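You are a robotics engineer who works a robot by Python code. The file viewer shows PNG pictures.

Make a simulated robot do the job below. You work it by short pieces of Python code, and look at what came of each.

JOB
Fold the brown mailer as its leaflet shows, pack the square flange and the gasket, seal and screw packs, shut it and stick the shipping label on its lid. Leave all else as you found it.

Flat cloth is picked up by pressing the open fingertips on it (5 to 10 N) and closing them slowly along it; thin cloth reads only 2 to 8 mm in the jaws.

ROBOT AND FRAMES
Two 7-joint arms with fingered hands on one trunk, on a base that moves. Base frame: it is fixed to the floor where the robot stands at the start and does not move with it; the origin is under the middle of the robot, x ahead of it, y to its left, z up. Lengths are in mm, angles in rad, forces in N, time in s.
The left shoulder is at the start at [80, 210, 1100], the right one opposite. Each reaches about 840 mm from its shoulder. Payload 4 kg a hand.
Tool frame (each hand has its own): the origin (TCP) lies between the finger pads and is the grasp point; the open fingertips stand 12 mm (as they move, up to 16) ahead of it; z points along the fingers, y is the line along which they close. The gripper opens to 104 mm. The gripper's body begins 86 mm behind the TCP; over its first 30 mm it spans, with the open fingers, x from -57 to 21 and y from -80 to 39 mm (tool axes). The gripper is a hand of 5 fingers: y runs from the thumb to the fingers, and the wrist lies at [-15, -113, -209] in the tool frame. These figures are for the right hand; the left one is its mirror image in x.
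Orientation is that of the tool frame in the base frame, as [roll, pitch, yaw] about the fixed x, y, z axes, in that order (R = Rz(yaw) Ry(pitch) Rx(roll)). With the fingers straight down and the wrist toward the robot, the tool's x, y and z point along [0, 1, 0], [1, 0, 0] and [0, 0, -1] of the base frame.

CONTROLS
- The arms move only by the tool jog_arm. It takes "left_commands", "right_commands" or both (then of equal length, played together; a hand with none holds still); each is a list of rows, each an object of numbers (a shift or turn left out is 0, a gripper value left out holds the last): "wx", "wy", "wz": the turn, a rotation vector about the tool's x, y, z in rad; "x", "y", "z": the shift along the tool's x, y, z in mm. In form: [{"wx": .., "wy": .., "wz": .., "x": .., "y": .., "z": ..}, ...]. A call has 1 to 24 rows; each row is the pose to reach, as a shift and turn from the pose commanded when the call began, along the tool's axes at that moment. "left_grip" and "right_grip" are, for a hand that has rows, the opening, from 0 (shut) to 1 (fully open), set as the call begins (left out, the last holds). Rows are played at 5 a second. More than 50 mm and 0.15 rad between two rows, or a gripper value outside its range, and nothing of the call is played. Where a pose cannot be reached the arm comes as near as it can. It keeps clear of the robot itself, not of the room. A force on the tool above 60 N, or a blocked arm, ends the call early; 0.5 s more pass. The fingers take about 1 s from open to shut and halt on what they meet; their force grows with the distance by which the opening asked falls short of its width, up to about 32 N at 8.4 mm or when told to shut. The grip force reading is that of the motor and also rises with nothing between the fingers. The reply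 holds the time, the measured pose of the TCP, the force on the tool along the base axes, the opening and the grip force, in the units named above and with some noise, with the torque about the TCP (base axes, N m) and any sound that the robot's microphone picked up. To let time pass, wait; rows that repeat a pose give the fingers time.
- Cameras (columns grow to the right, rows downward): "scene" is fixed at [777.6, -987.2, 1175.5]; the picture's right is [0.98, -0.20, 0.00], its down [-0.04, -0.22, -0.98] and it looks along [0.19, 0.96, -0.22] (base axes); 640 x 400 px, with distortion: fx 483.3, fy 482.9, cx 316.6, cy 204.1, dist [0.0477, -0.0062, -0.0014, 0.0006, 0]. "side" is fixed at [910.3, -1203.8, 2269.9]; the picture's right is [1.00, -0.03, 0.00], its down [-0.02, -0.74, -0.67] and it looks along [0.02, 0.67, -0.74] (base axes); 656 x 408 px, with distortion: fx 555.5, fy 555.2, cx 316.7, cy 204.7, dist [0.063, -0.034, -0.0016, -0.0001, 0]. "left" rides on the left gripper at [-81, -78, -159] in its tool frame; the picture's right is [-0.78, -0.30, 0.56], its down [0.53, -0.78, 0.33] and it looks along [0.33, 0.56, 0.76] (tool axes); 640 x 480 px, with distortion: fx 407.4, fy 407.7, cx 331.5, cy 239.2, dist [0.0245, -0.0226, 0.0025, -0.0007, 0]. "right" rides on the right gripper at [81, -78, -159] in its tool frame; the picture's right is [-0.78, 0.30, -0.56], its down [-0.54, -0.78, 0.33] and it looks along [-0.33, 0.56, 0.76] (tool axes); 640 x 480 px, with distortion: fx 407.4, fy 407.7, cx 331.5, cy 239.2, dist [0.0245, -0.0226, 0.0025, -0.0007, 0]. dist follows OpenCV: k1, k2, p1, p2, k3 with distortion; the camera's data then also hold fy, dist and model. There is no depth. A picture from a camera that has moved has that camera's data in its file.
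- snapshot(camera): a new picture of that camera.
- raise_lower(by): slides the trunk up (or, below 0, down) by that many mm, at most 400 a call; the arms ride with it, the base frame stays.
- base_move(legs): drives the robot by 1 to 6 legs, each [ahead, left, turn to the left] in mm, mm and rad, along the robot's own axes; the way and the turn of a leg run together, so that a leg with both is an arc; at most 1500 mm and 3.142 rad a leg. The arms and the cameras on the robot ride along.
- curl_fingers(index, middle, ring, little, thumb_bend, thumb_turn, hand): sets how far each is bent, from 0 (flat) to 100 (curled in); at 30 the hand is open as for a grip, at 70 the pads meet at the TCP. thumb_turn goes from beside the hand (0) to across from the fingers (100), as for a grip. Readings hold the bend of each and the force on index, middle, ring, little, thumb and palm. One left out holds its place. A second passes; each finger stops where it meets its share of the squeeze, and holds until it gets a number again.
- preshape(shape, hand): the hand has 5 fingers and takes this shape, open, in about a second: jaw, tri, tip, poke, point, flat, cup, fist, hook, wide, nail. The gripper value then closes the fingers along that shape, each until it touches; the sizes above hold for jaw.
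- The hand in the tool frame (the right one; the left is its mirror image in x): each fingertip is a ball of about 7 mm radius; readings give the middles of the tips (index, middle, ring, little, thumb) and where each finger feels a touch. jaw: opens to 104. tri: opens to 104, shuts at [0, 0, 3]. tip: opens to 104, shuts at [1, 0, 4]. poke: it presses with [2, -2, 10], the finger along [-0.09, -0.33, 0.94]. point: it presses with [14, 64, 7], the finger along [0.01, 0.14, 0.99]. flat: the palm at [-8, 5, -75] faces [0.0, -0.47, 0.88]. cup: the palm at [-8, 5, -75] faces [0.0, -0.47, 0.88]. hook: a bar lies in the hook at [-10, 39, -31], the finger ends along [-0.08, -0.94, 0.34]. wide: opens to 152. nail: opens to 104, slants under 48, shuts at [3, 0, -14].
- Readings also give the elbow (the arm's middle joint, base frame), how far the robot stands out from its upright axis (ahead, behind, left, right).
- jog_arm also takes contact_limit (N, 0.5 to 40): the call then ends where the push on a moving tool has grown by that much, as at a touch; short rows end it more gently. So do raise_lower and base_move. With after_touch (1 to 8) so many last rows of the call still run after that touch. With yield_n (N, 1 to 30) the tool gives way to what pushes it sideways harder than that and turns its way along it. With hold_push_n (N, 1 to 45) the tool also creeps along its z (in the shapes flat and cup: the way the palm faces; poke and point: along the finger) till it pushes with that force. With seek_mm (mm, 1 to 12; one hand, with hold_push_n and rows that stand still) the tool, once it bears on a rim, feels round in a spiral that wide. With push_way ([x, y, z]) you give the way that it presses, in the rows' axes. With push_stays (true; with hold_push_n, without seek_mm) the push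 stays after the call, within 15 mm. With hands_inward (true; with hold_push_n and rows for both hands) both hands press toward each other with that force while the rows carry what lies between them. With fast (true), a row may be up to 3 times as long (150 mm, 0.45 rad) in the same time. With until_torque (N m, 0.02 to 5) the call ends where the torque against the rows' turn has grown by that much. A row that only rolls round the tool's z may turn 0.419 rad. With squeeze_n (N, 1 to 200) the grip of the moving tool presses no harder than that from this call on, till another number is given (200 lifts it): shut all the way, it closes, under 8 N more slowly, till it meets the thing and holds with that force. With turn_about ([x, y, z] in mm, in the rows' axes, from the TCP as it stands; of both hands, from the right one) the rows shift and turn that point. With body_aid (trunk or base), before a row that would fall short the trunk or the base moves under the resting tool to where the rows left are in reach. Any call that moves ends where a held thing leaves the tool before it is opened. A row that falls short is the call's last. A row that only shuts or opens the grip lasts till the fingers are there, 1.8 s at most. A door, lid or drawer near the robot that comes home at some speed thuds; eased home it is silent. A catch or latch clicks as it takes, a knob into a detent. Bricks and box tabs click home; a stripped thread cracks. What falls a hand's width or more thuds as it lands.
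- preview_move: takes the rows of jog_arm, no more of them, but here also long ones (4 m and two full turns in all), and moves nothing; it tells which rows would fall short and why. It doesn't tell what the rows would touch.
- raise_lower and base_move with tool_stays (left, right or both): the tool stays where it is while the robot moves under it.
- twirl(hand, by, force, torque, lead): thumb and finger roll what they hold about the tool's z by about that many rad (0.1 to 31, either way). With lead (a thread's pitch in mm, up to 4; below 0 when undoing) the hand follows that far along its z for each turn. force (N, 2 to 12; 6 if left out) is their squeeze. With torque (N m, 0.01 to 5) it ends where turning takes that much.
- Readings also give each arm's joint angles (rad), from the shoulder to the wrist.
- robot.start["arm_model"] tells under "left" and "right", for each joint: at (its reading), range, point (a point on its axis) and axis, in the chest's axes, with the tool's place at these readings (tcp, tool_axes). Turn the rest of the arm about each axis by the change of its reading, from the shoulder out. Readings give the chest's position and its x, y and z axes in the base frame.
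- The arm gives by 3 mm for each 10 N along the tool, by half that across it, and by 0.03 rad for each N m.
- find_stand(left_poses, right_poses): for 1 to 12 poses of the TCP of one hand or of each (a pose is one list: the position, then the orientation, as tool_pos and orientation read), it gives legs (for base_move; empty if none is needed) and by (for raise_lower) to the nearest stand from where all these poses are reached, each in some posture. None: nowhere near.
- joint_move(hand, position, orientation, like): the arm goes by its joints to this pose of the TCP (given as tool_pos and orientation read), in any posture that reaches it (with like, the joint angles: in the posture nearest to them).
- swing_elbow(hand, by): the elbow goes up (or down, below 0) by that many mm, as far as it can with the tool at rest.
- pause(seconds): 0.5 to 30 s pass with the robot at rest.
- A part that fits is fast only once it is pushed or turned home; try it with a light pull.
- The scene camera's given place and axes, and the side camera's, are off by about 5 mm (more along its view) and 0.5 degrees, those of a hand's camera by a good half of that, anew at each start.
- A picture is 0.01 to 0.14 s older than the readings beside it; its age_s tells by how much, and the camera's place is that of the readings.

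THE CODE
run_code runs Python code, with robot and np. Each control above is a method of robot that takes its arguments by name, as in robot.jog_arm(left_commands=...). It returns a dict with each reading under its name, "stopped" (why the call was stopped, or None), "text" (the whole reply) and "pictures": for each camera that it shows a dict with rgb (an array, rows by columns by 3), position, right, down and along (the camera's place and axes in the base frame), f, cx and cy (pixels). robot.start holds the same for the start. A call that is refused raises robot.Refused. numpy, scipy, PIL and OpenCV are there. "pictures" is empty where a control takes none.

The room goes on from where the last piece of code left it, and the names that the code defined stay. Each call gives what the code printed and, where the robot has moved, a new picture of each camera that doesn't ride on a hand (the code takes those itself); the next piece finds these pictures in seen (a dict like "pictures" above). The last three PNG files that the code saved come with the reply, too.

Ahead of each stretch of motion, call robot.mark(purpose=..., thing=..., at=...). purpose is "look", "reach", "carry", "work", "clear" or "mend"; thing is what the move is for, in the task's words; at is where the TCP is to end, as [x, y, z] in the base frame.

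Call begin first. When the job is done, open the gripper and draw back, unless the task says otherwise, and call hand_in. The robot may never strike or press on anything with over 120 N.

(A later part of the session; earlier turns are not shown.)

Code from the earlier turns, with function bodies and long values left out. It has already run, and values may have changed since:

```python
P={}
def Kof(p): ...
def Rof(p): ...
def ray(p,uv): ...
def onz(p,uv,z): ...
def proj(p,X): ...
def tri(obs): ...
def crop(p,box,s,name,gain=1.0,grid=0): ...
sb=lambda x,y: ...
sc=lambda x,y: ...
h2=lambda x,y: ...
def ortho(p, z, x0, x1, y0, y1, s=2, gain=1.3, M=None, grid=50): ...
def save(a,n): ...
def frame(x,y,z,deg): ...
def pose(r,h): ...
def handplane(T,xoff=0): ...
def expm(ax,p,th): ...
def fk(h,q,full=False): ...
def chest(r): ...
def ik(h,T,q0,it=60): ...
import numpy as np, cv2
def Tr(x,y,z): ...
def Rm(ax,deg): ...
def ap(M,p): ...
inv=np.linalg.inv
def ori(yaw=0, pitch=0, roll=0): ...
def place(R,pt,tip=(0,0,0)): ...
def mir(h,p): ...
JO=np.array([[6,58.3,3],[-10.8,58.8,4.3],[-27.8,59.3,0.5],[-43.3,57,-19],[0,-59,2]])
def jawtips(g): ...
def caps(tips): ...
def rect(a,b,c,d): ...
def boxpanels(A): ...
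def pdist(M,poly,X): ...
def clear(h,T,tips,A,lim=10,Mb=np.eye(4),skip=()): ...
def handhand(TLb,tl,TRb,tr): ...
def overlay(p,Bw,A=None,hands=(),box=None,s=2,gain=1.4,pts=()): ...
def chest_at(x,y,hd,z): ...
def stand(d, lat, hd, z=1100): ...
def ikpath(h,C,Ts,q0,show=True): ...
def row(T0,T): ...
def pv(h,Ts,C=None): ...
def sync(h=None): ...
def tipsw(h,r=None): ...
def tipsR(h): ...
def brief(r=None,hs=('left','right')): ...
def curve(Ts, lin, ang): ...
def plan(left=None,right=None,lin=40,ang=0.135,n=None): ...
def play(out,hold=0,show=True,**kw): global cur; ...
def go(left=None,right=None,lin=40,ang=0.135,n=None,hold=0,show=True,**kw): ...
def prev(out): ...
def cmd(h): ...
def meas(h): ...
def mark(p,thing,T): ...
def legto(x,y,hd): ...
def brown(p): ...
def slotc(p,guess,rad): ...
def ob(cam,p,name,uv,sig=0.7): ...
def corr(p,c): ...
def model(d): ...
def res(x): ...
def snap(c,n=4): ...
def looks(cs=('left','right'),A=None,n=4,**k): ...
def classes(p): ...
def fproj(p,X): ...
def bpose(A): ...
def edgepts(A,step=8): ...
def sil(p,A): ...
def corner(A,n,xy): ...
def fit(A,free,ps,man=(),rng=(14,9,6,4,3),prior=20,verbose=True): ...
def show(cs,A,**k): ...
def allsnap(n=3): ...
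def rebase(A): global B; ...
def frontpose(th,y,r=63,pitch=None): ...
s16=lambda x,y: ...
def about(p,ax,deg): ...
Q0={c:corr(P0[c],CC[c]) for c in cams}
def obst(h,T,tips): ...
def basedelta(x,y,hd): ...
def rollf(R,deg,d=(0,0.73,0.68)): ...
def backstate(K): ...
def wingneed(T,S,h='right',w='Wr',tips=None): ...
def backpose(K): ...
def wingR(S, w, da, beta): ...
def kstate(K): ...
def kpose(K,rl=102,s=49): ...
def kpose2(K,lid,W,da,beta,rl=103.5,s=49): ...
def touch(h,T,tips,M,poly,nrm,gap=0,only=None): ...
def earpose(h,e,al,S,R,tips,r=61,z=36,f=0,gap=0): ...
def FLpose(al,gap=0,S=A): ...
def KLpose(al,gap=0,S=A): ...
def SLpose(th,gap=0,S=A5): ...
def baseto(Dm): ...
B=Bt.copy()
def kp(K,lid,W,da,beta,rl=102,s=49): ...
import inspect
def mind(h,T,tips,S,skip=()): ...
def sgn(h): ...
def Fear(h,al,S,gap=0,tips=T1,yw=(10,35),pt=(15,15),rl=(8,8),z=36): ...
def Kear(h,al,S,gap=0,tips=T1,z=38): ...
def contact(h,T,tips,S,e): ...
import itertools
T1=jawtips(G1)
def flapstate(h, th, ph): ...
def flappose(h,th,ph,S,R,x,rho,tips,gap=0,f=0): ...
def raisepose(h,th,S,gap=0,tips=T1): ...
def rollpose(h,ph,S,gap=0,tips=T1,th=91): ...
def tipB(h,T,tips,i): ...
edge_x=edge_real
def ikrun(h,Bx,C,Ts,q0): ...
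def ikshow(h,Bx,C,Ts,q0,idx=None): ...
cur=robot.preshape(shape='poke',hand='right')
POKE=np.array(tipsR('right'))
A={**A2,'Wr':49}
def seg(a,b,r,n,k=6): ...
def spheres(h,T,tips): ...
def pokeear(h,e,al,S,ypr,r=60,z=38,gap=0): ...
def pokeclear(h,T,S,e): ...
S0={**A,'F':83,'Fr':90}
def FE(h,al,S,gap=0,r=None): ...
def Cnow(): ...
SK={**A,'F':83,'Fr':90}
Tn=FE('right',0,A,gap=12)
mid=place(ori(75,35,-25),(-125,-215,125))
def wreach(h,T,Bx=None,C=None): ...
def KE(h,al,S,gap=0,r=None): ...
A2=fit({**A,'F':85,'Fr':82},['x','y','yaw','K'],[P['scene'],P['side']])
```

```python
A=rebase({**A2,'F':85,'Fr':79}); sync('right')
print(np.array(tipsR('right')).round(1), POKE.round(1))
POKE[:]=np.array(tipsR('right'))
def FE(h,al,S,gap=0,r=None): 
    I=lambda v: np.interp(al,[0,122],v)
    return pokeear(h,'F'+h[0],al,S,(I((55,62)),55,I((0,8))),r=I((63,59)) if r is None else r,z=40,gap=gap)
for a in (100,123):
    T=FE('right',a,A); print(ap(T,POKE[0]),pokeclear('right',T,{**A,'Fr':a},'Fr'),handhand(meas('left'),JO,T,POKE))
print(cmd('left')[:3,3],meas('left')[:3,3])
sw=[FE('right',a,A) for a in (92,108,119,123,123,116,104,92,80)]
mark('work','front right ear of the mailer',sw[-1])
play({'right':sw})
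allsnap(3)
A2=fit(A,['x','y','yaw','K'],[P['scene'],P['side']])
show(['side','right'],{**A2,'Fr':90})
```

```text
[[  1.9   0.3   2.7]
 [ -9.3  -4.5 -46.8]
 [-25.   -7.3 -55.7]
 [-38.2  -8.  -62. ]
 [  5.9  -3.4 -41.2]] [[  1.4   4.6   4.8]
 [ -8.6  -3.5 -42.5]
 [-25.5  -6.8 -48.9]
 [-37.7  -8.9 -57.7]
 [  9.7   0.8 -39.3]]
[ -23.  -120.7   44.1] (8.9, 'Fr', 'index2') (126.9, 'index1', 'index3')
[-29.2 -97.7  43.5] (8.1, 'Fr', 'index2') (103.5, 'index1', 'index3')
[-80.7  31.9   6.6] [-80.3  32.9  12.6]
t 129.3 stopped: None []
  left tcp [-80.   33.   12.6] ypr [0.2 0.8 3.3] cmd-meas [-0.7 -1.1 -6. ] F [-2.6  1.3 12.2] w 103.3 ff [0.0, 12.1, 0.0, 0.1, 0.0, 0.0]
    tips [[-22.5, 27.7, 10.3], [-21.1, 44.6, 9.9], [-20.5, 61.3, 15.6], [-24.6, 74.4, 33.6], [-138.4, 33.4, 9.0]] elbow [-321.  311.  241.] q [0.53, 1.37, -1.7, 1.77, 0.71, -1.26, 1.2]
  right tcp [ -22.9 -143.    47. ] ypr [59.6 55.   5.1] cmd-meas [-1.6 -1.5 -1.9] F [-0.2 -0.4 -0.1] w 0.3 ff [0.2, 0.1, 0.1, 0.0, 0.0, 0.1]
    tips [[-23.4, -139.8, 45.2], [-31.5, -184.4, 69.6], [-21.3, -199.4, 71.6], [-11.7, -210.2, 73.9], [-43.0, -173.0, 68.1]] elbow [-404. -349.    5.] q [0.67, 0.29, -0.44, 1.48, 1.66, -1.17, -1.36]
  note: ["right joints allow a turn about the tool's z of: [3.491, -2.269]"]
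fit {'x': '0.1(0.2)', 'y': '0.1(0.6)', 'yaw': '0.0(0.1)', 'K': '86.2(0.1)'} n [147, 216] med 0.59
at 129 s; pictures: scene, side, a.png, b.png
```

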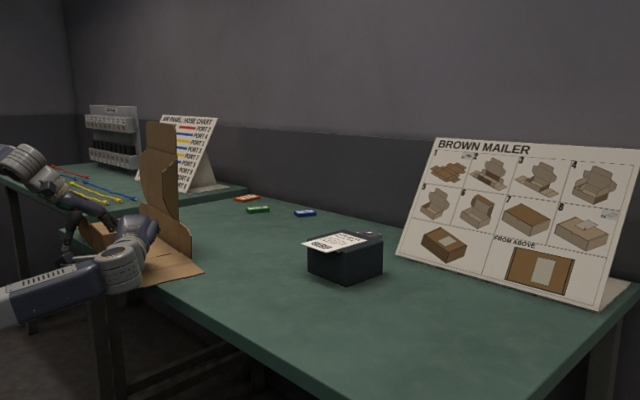

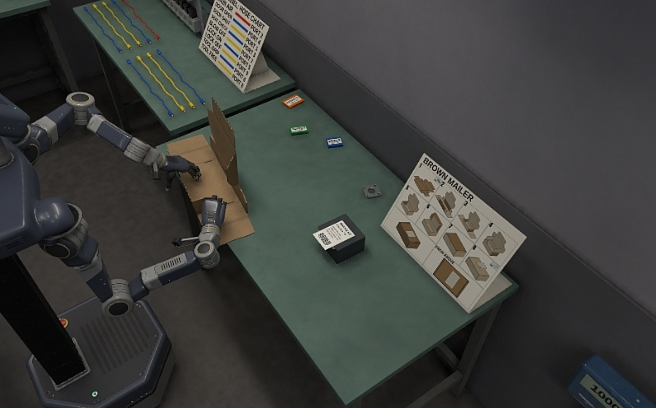

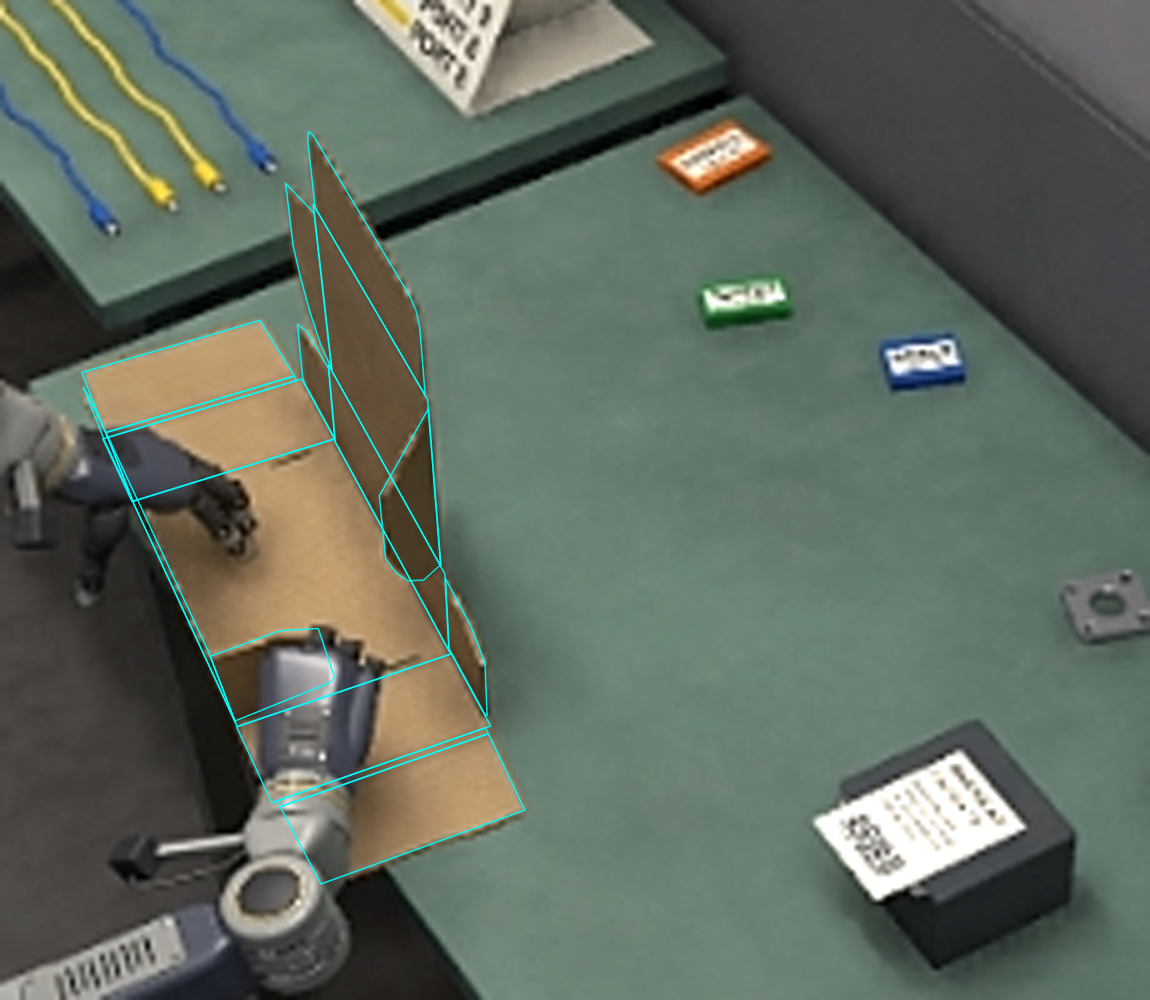

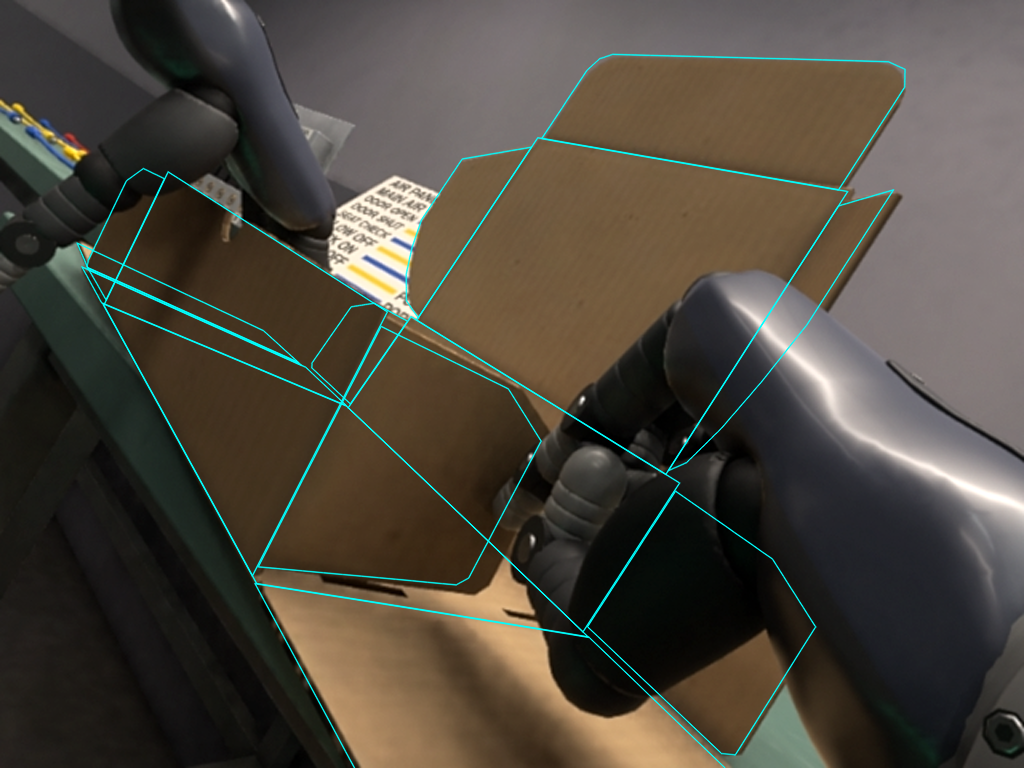

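```python
A={**A2,'Fr':87}; A=rebase(A)
def KE(h,al,S,gap=0,r=None,end=(66,56,10)):
    I=lambda v: np.interp(al,[0,30,60,126],v)
    return pokeear(h,'K'+h[0],al,S,(I((40,44,50,end[0])),I((24,32,42,end[1])),I((34,32,26,end[2]))),r=I((64,63,62,60)) if r is None else r,z=I((38,38,37,35)),gap=gap)
o=[]
for end in itertools.product((52,58,64,70),(52,57,62),(4,10,16)):
    o.append((min(pokeclear('right',KE('right',a,A,end=end),{**A,'Kr':a},'Kr') for a in (95,112,126)),end))
for x in sorted(o,key=lambda x:-x[0][0])[:6]: print(x)
K0=KE('right',0,A,gap=9)
v1=place(ori(50,40,20),(35,-200,44),POKE[0]); v2=place(ori(42,27,31),(86,-216,41),POKE[0])
way=plan(right=[v1,v2,K0],lin=35)
print([mind('right',T,POKE,A) for T in way['right']],[round(wreach('right',T)) for T in way['right']],[obst('right',T,POKE)[0][2] for T in way['right']])
```

```text
((2.8, 'Fr', 'thumb2'), (58, 57, 10))
((1.3, 'Wr', 'little1'), (64, 57, 4))
((0.7, 'Wr', 'palm'), (52, 52, 16))
((0.5, 'Wr', 'ring1'), (64, 57, 10))
((0.3, 'table', 'wrist'), (52, 57, 16))
((0.3, 'table', 'wrist'), (58, 57, 16))
[(34.5, 'Fr', 'index3'), (36.8, 'Sr', 'index3'), (29.5, 'Kr', 'index2'), (12.0, 'Kr', 'index2'), (10.2, 'Kr', 'index3'), (9.0, 'Kr', 'index3')] [438, 461, 485, 511, 535, 546] [255.0, 223.0, 193.0, 164.0, 141.0, 130.0]
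at 129 s; pictures: none, as the robot has not moved
```

```python
END=(58,57,10)
sw=[KE('right',a,A,end=END) for a in (6,20,36,52,68,84,100,114,123,126,126,118,105,92,80)]
mark('reach','back right ear of the mailer',K0)
play(way)
if cur['stopped'] is None:
    mark('work','back right ear of the mailer',sw[-1])
    play({'right':sw})
allsnap(3)
A2=fit(A,['x','y','yaw','K','lid'],[P['scene'],P['side']])
show(['scene','side','right'],{**A2,'Kr':90})
```

```text
t 131.5 stopped: None []
  left tcp [-80.1  32.5  12.6] ypr [0.2 0.8 3.3] cmd-meas [-0.7 -0.7 -6. ] F [-2.9  1.6 11.7] w 103.3 ff [0.1, 11.8, 0.0, 0.1, 0.0, 0.0]
    tips [[-22.6, 27.1, 10.3], [-21.2, 44.1, 9.9], [-20.6, 60.8, 15.6], [-24.7, 73.9, 33.6], [-138.5, 32.9, 9.0]] elbow [-321.  311.  241.] q [0.53, 1.37, -1.7, 1.77, 0.71, -1.26, 1.2]
  right tcp [ 100.2 -190.2   41.1] ypr [40.3 24.2 33.6] cmd-meas [ 0.4  0.4 -4.4] F [ 0.4  0.2 -0.1] w 0.3 ff [0.1, 0.1, 0.0, 0.0, 0.0, 0.0]
    tips [[98.6, -187.2, 39.5], [108.3, -227.5, 70.1], [118.4, -242.6, 67.8], [127.9, -253.5, 65.7], [97.7, -215.8, 74.0]] elbow [-249. -403.  108.] q [0.53, 0.94, -0.49, 0.77, 1.55, -1.27, -0.8]
  note: ["right joints allow a turn about the tool's z of: [2.618, -0.524]"]
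t 135.0 stopped: None []
  left tcp [-79.9  32.6  12. ] ypr [0.2 0.8 3.3] cmd-meas [-0.9 -0.8 -5.4] F [-1.   1.9  9.7] w 103.0 ff [0.1, 10.5, 0.0, 0.0, 0.2, 0.1]
    tips [[-22.5, 27.3, 9.7], [-20.4, 44.2, 10.8], [-20.4, 60.9, 14.9], [-24.5, 74.0, 33.0], [-138.4, 33.0, 8.4]] elbow [-321.  311.  241.] q [0.53, 1.37, -1.7, 1.77, 0.71, -1.26, 1.2]
  right tcp [  24.3 -144.5   39.7] ypr [52.1 46.4 21.3] cmd-meas [-0.  -0.1  0.6] F [-0.5  0.9  1. ] w 0.3 ff [0.0, 0.0, 0.1, 0.0, 0.0, 0.0]
    tips [[23.8, -141.3, 38.6], [24.7, -185.7, 64.2], [36.5, -199.7, 63.9], [47.2, -209.7, 64.2], [12.3, -175.4, 65.2]] elbow [-337. -376.   34.] q [0.59, 0.56, -0.46, 1.19, 1.68, -1.22, -1.16]
  note: ["right joints allow a turn about the tool's z of: [3.84, -1.92]"]
fit {'x': '-0.2(0.2)', 'y': '-0.4(0.7)', 'yaw': '-0.2(0.1)', 'K': '86.6(0.4)', 'lid': '0.5(0.5)'} n [147, 203] med 0.62
at 135 s; pictures: scene, side, a.png, b.png, c.png
```

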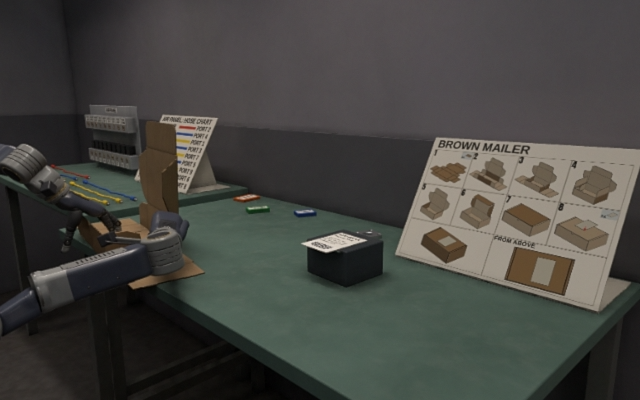

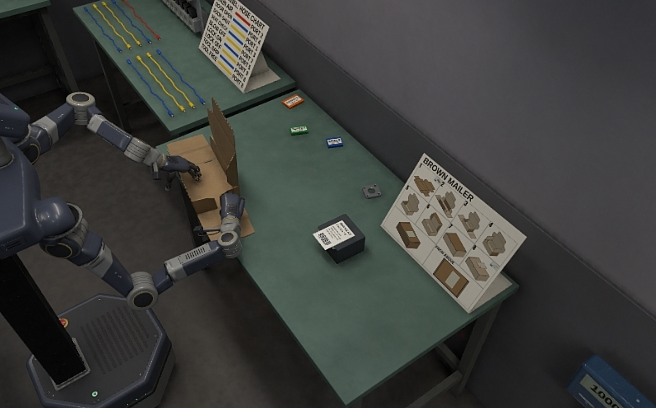

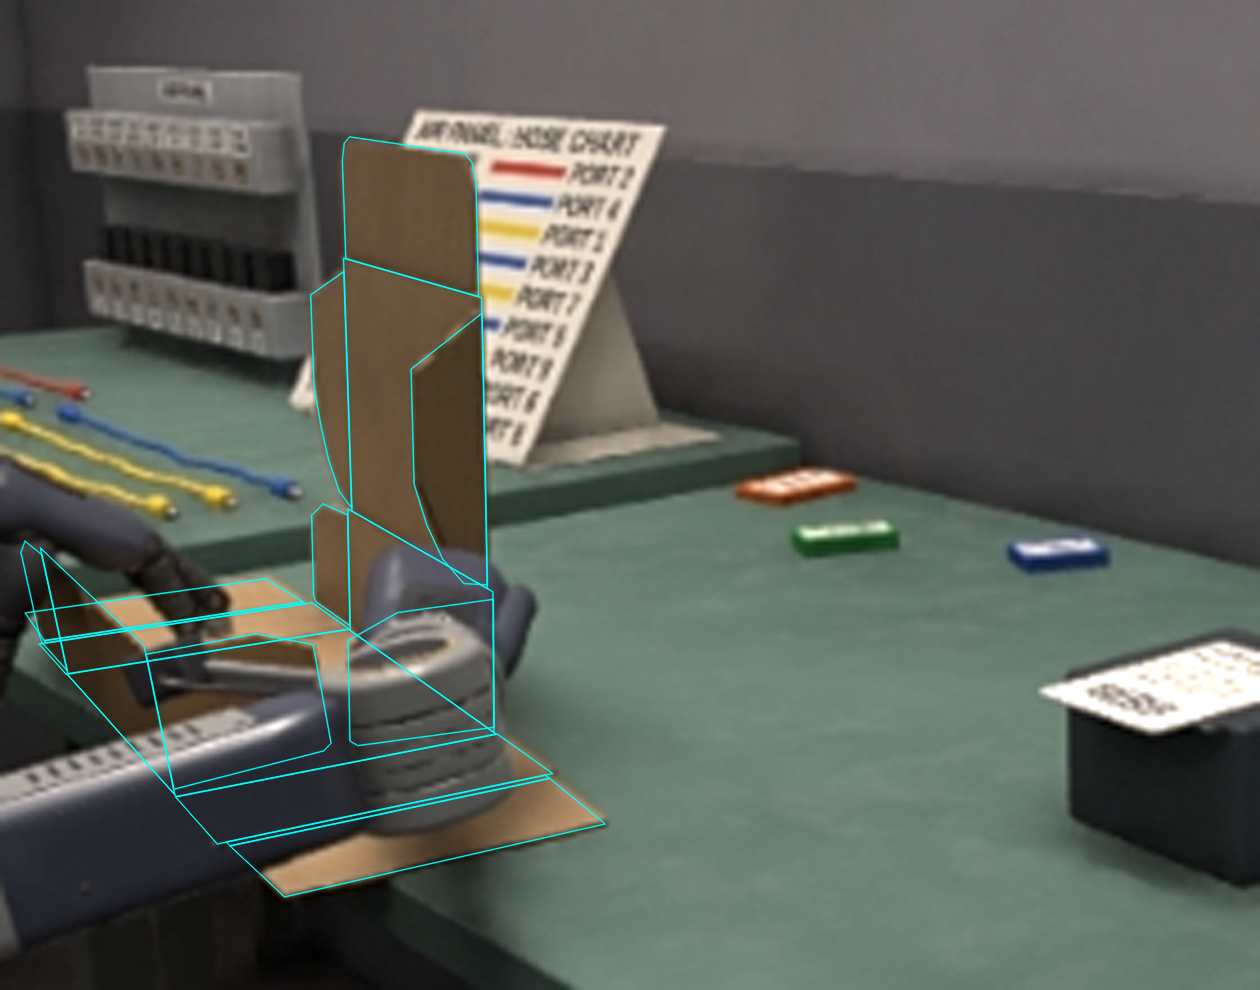

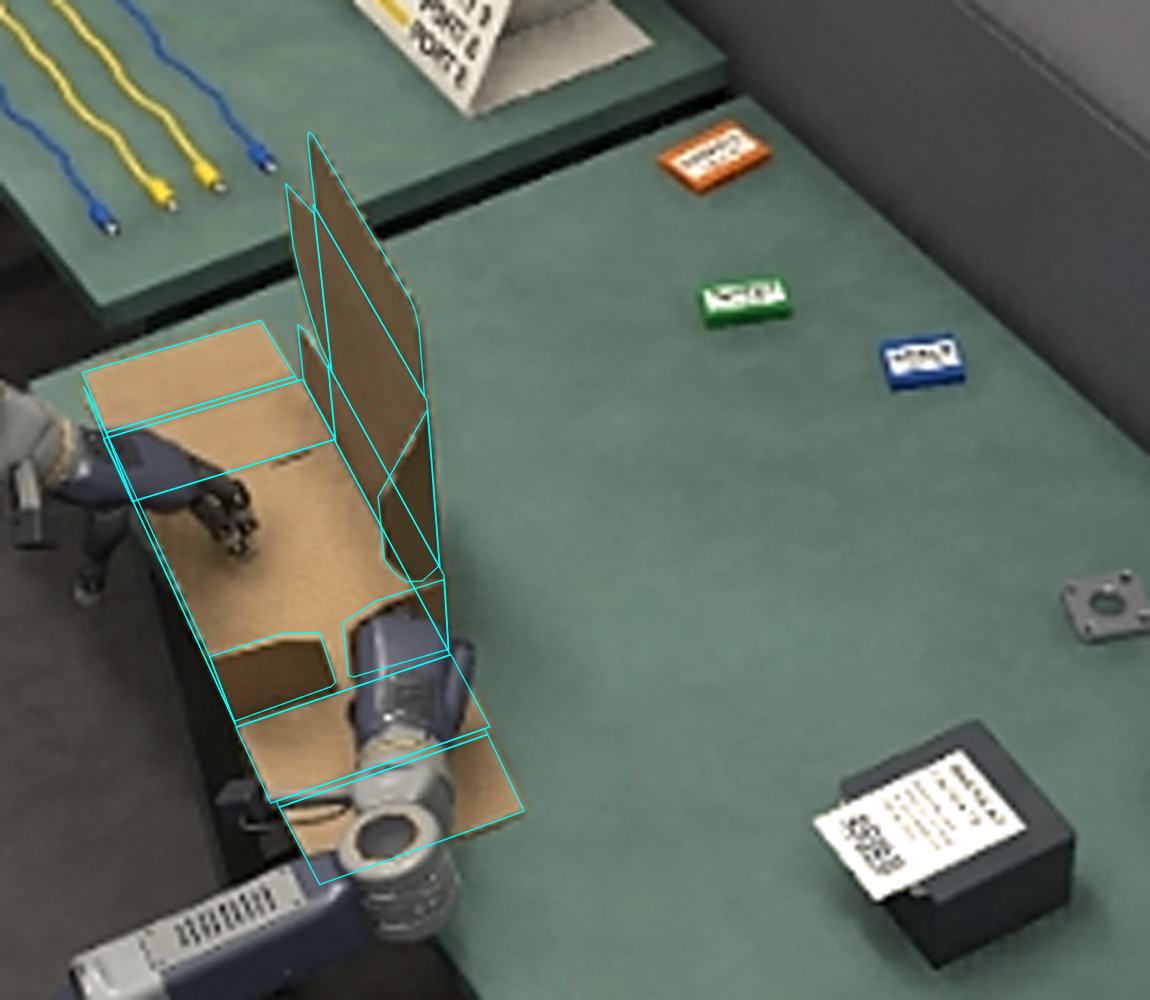

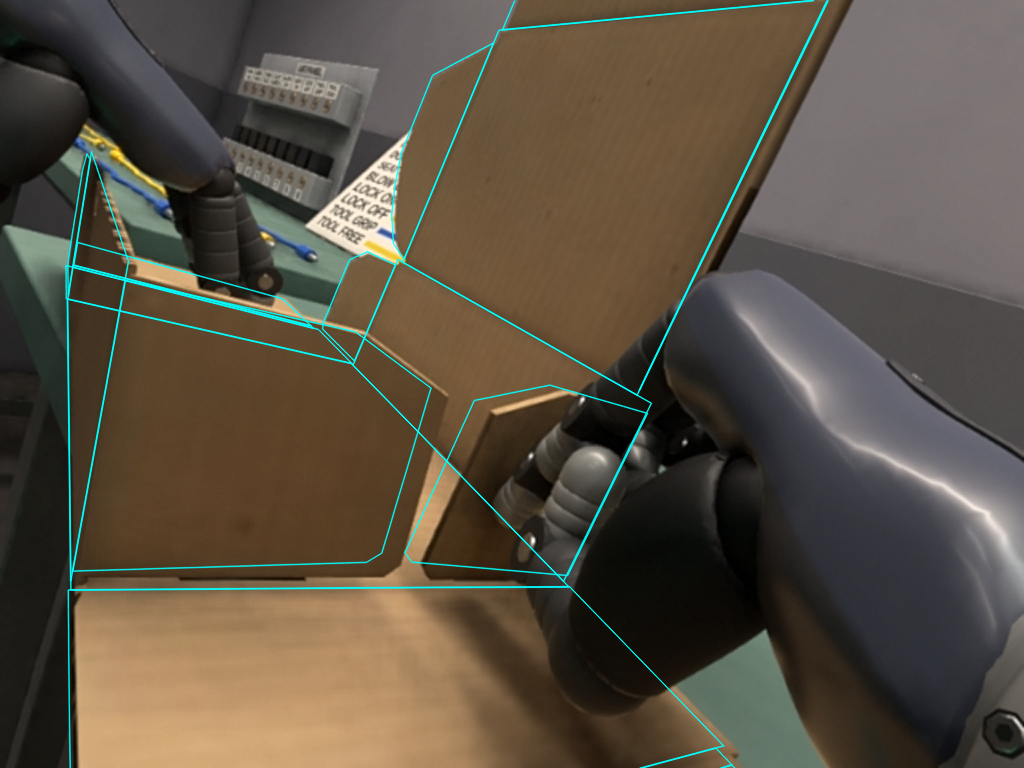

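```python
A=rebase({**A2,'Kr':86,'Fr':86})
print(edge_x(245),edge_x(0),edge_x(-245))
Lw=[place(ori(0,0,0),(-82,55,33)),place(ori(0,0,0),(-90,98,37))]
Lp=[place(ori(y_,0,0),(x_,106,37)) for x_,y_ in ((-101,0),(-111,1),(-124,3),(-137,5),(-145,6))]
Rw=[place(ori(50,40,15),(-8,-158,78),POKE[0]),place(ori(40,26,6),(-32,-115,104),POKE[0]),place(ori(36,15,0),(-28,-50,90),POKE[0]),place(ori(36,15,0),(-25,-34,45),POKE[0])]
wl=plan(left=Lw,lin=30)['left']+Lp
wr=plan(right=Rw,n=len(wl))['right']
print(len(wl),len(wr))
for a,b in zip(wl,wr): print(a[:3,3],mind('left',a,T1,A),ap(b,POKE[0]),mind('right',b,POKE,A),handhand(a,T1,b,POKE))
prev({'left':wl,'right':wr})
```

```text
-108.43481652420292 -71.40638741535955 -34.377958306516206
8 8
[-81.5  48.4  29.8] (15.4, 'F', 'thumb1') [   0.2 -155.7   68.3] (21.1, 'Kr', 'index3') (182.1, 'index1', 'index3')
[-84.1  70.2  35.5] (19.6, 'F', 'index3') [ -13.7 -156.5   84.3] (25.6, 'Fr', 'index3') (190.8, 'cam', 'palm')
[-90.  98.  37.] (13.8, 'F', 'index3') [ -24.  -145.7   95.5] (22.6, 'Fr', 'index3') (193.4, 'cam', 'palm')
[-101.  106.   37.] (2.8, 'F', 'index3') [ -30.6 -128.2  102.6] (20.9, 'Fr', 'index3') (170.9, 'cam', 'cam')
[-111.  106.   37.] (-7.1, 'F', 'middle3') [ -31.8 -106.3  103.5] (27.7, 'Fr', 'index3') (126.9, 'cam', 'cam')
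[-124.  106.   37.] (-9.4, 'F', 'index2') [-29.6 -68.7  97.1] (48.0, 'Wr', 'palm') (69.3, 'cam', 'cam')
[-137.  106.   37.] (-8.3, 'F', 'middle1') [-27.3 -44.4  83.4] (40.8, 'F', 'thumb2') (34.5, 'cam', 'cam')
[-145.  106.   37.] (-1.1, 'F', 'middle1') [-25. -34.  45.] (11.4, 'F', 'thumb1') (28.5, 'cam', 'cam')
preview (8 rows): ['every row is in reach']
at 135 s; pictures: scene, side
```

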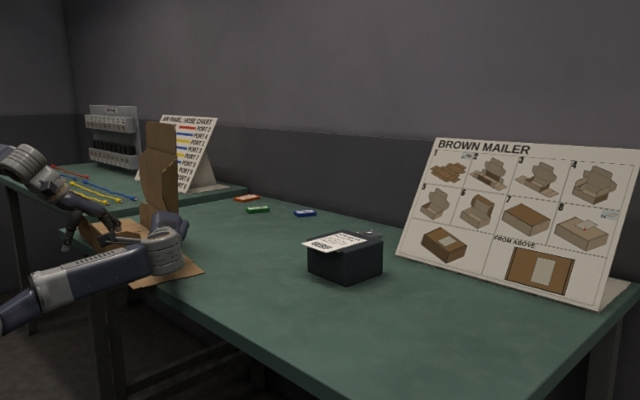

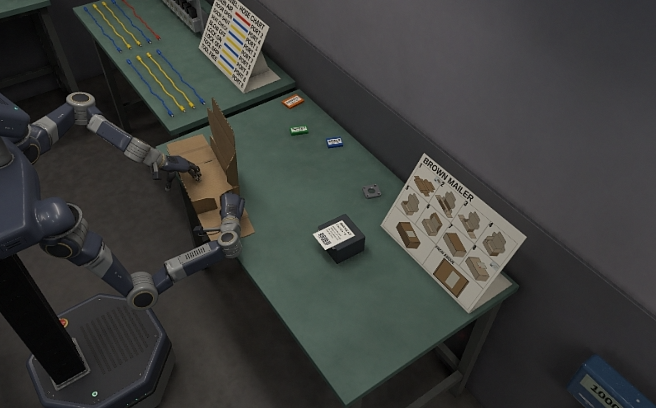

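```python
mark('work','the mailer, drawn square to the table edge',wl[-1])
play({'left':wl,'right':wr},left_grip=0.44)
allsnap(3)
A2=fit({**A,'x':-27,'y':-3,'yaw':7},['x','y','yaw','K'],[P['scene'],P['side']],rng=(20,14,9,6,4,3))
show(['scene','side','left'],A2)
```

```text
t 137.0 stopped: None []
  left tcp [-146.6  107.5   38.1] ypr [ 5.9 -0.1  0.1] cmd-meas [ 1.6 -1.5 -1.1] F [-0.  -0.1  0.1] w 46.0 ff [0.4, 0.0, 0.0, 0.0, 0.0, 0.1]
    tips [[-116.1, 104.4, 33.6], [-117.6, 121.2, 34.0], [-120.0, 138.7, 37.1], [-118.6, 153.7, 50.2], [-177.5, 104.6, 35.5]] elbow [-408.  373.  253.] q [0.9, 1.41, -1.69, 2.07, 0.78, -1.28, 1.2]
  right tcp [-25.8 -32.5  46.9] ypr [36.  15.  -0.1] cmd-meas [ 1.1 -3.7  0.6] F [-0.4 -0.2 -0.6] w 0.3 ff [0.0, 0.0, 0.1, 0.0, 0.0, 0.1]
    tips [[-25.3, -30.5, 44.1], [-33.7, -49.6, 91.0], [-28.5, -65.2, 98.8], [-22.6, -77.3, 104.8], [-40.6, -35.8, 85.8]] elbow [-298. -339.   49.] q [0.26, 0.63, -0.8, 1.72, 0.3, -1.24, 0.24]
  note: ["left joints allow a turn about the tool's z of: [3.84, -1.92]", "right joints allow a turn about the tool's z of: [3.316, -3.316]"]
fit {'x': '-26.7(0.3)', 'y': '7.8(0.6)', 'yaw': '7.3(0.1)', 'K': '86.8(0.1)'} n [91, 169] med 0.54
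at 137 s; pictures: scene, side, a.png, b.png, c.png
```

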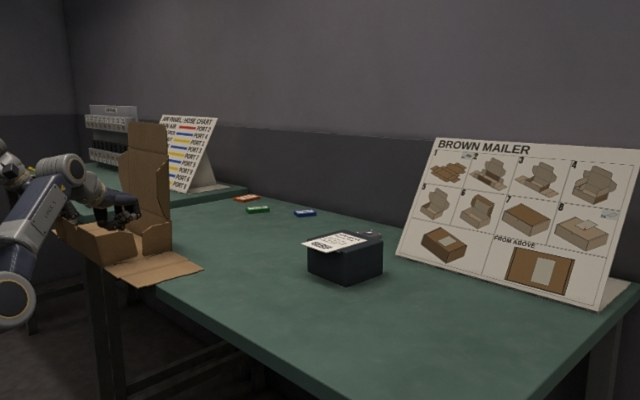

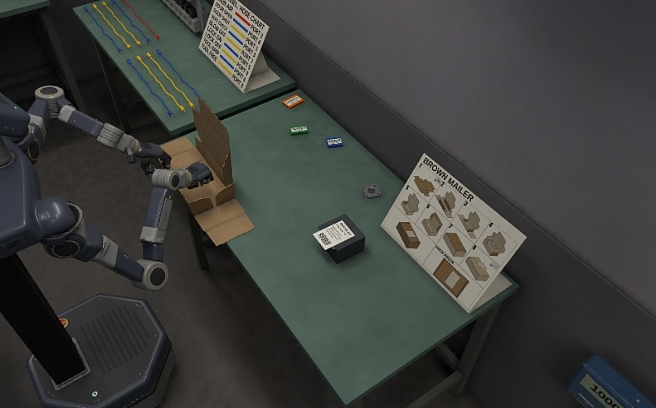

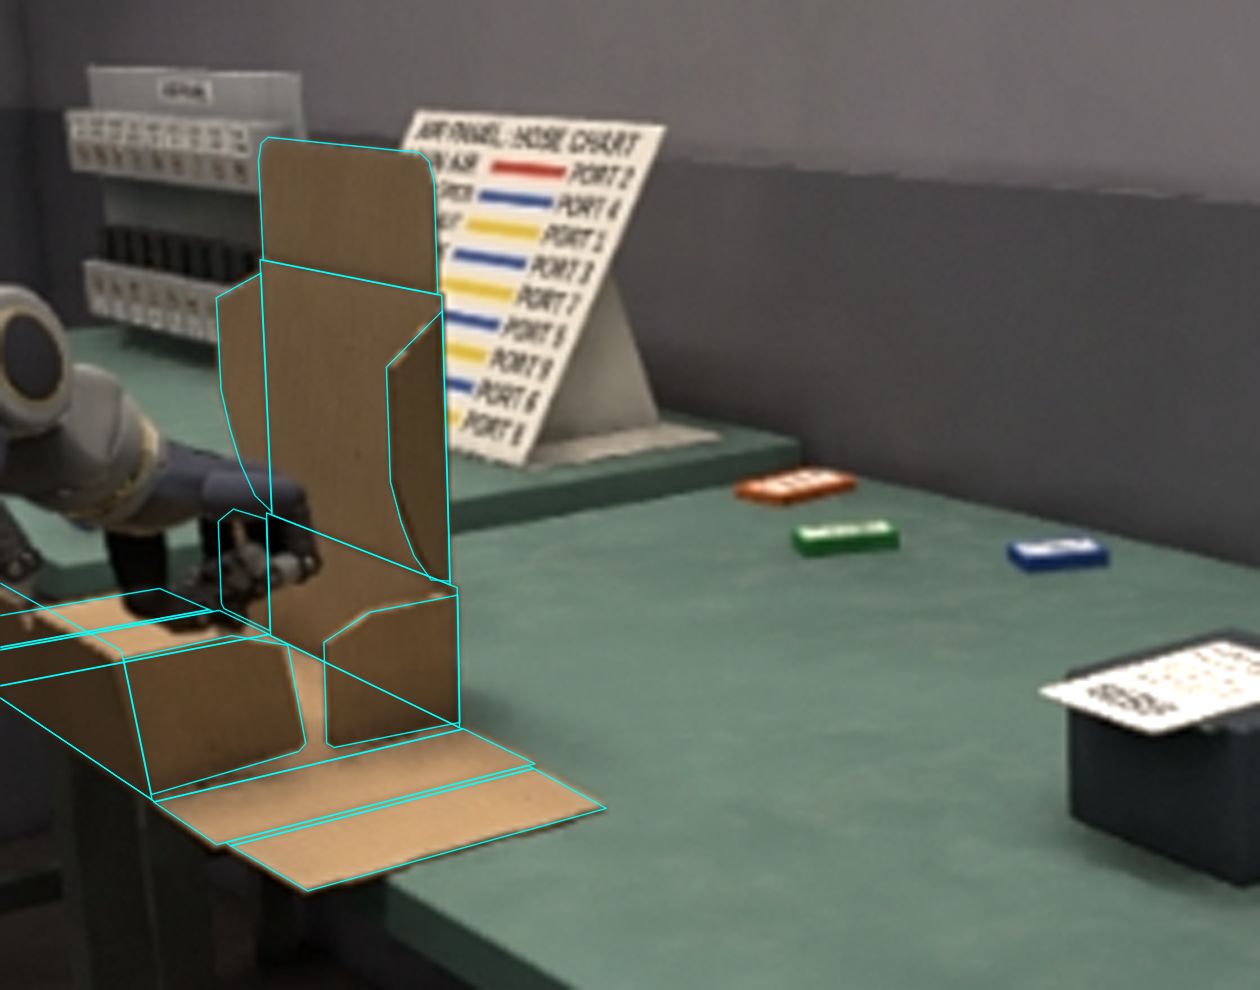

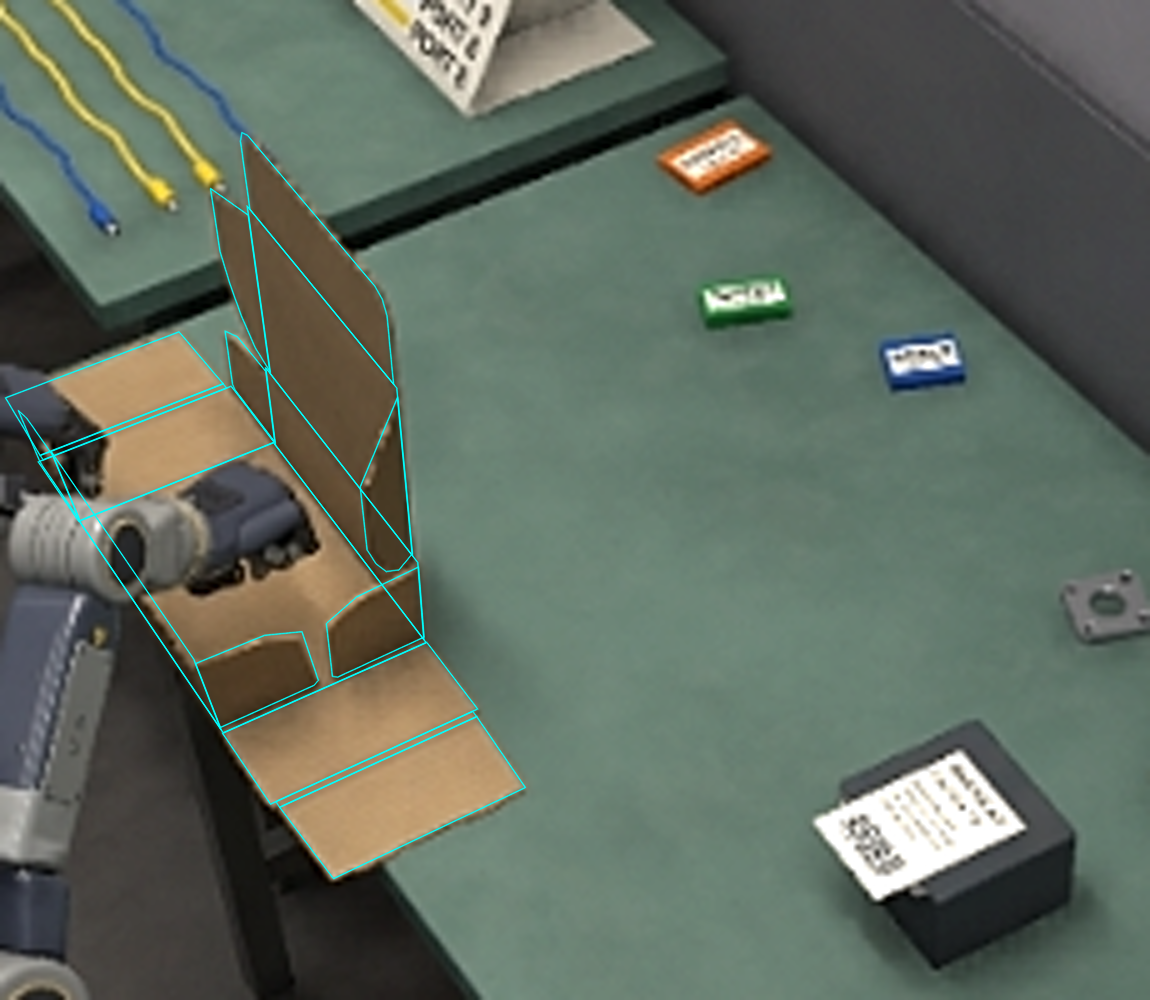

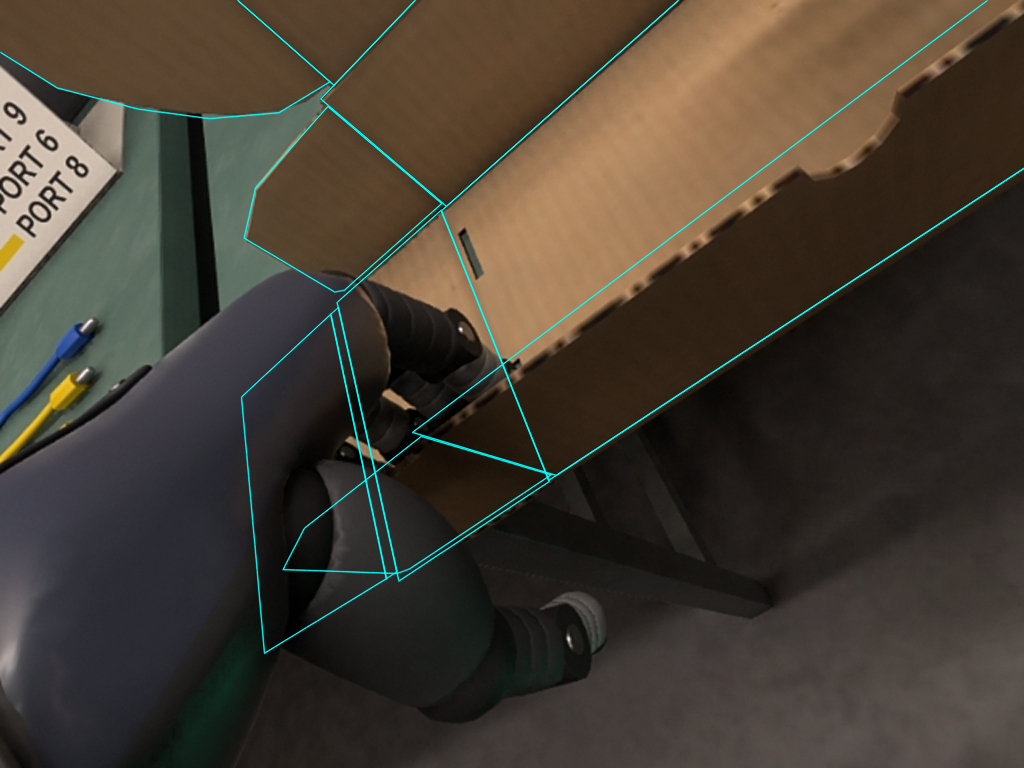

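```python
A=rebase({**A2,'F':80}); print(edge_x(245),edge_x(0),edge_x(-245))
crop(P['side'],(140,70,310,170),7,'a.png',gain=1.5,grid=10)
crop(Q0['scene'],(40,150,270,250),5.5,'b.png',gain=1.6,grid=10)
crop(Q0['side'],(140,70,310,170),7,'c.png',gain=1.5,grid=10)
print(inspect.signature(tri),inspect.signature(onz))
```

```text
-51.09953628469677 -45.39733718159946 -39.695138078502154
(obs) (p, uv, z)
at 137 s; pictures: a.png, b.png, c.png
```

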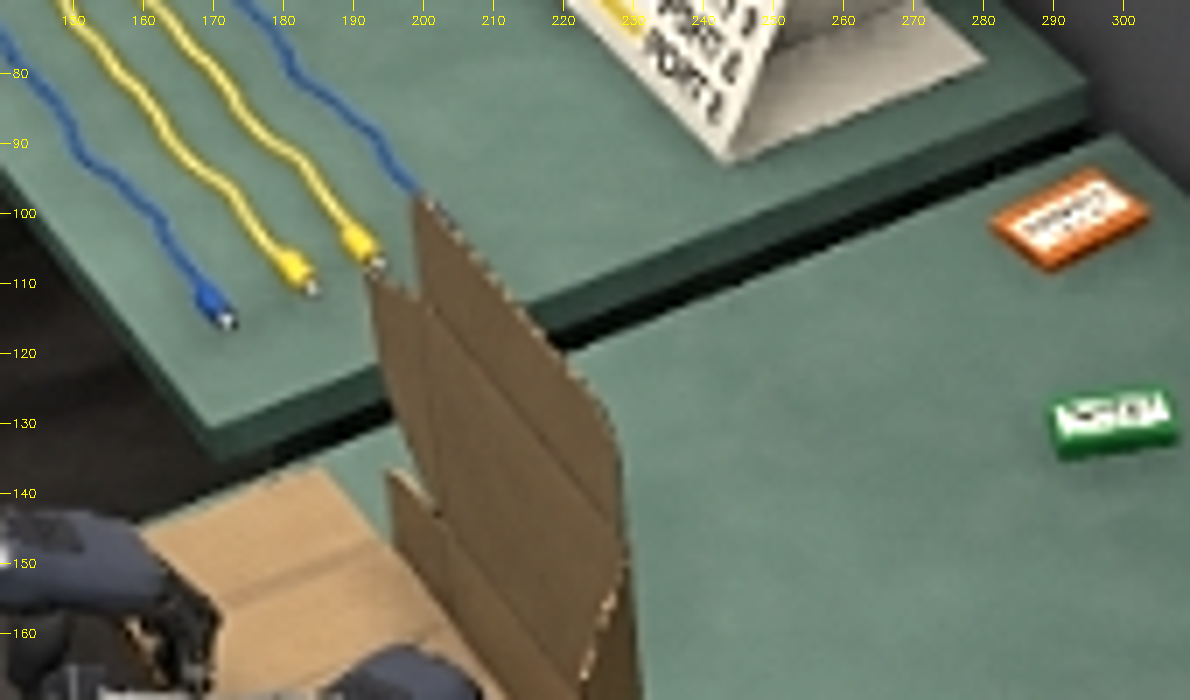

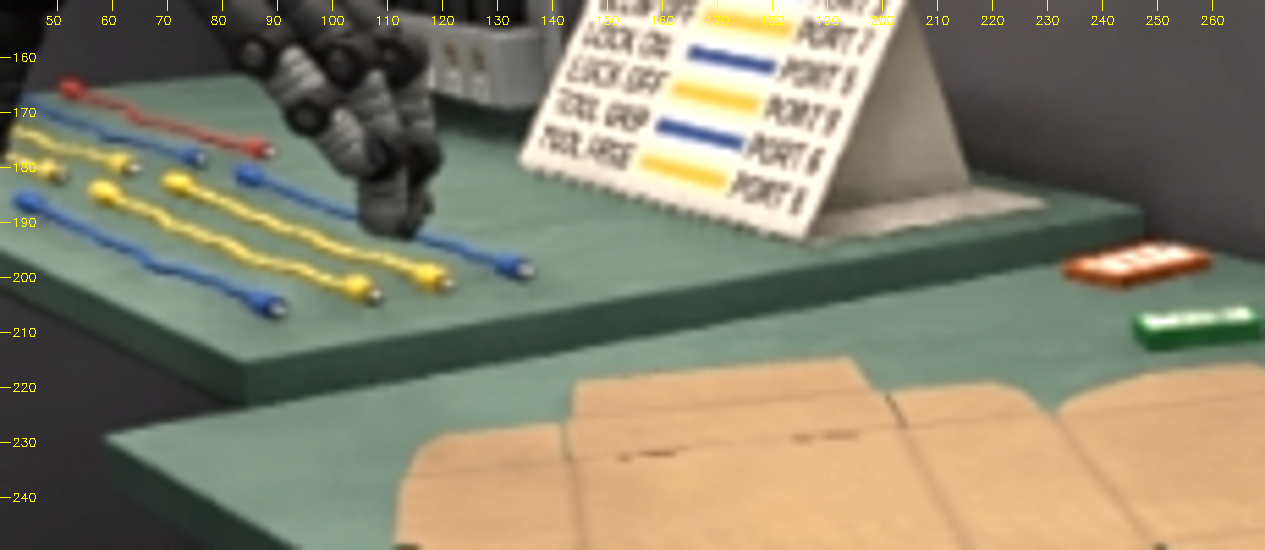

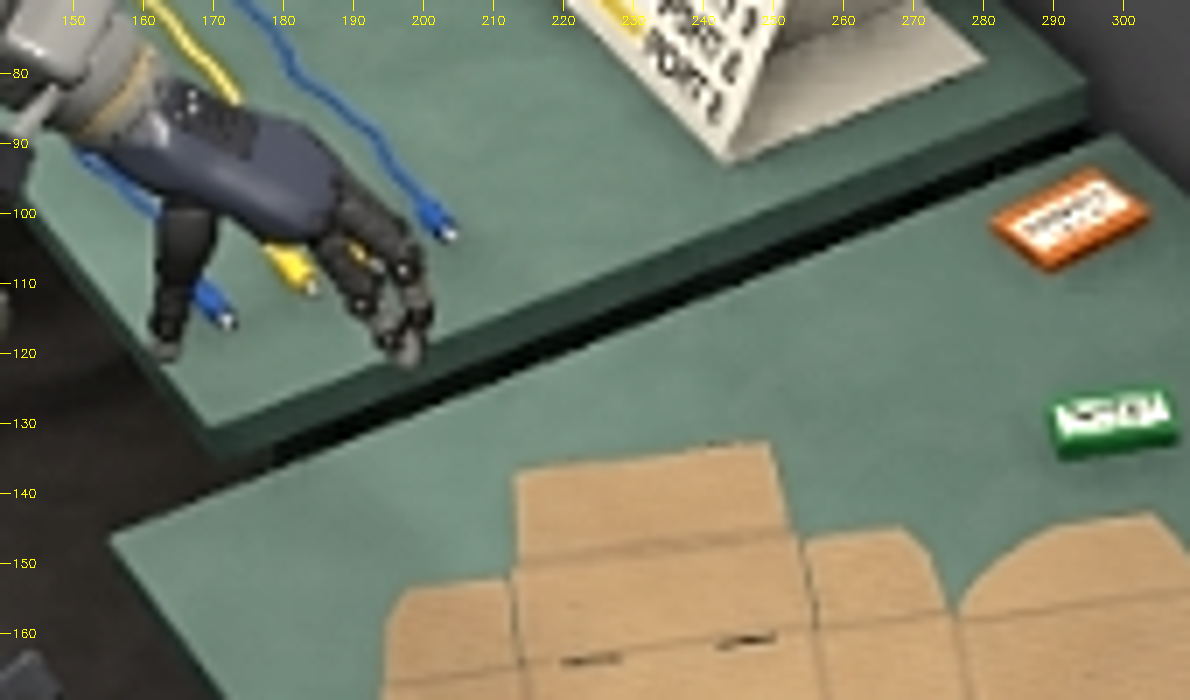

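```python
def t2(a,b): 
    r=tri([(Q0['side'],a),(Q0['scene'],b)]); return np.array(r[0] if isinstance(r,tuple) else r)
T2a=t2((169.7,130.5),(83.8,215.5)); T2b=t2((294.5,81),(247,187.5)); T1c=t2((155,146.3),(58.5,229.3)); PLUG=t2((171.8,115.3),(90,206)); SIGN=t2((243.5,93),(186,193))
for n,p in (('t2a',T2a),('t2b',T2b),('t1c',T1c),('plug',PLUG),('sign',SIGN)): print(n,p,ap(inv(B),p))
```

```text
t2a [374.4 537.8 814.9] [ 30.3 332.6  13.4]
t2b [875.1 857.3 820.6] [624.2 341.2  19.1]
t1c [323.9 466.5 794.9] [-50.1 298.5  -6.6]
plug [372.9 621.5 825.1] [ 73.  404.6  23.6]
sign [655.7 766.6 826.2] [389.9 379.4  24.7]
at 137 s; pictures: none, as the robot has not moved
```

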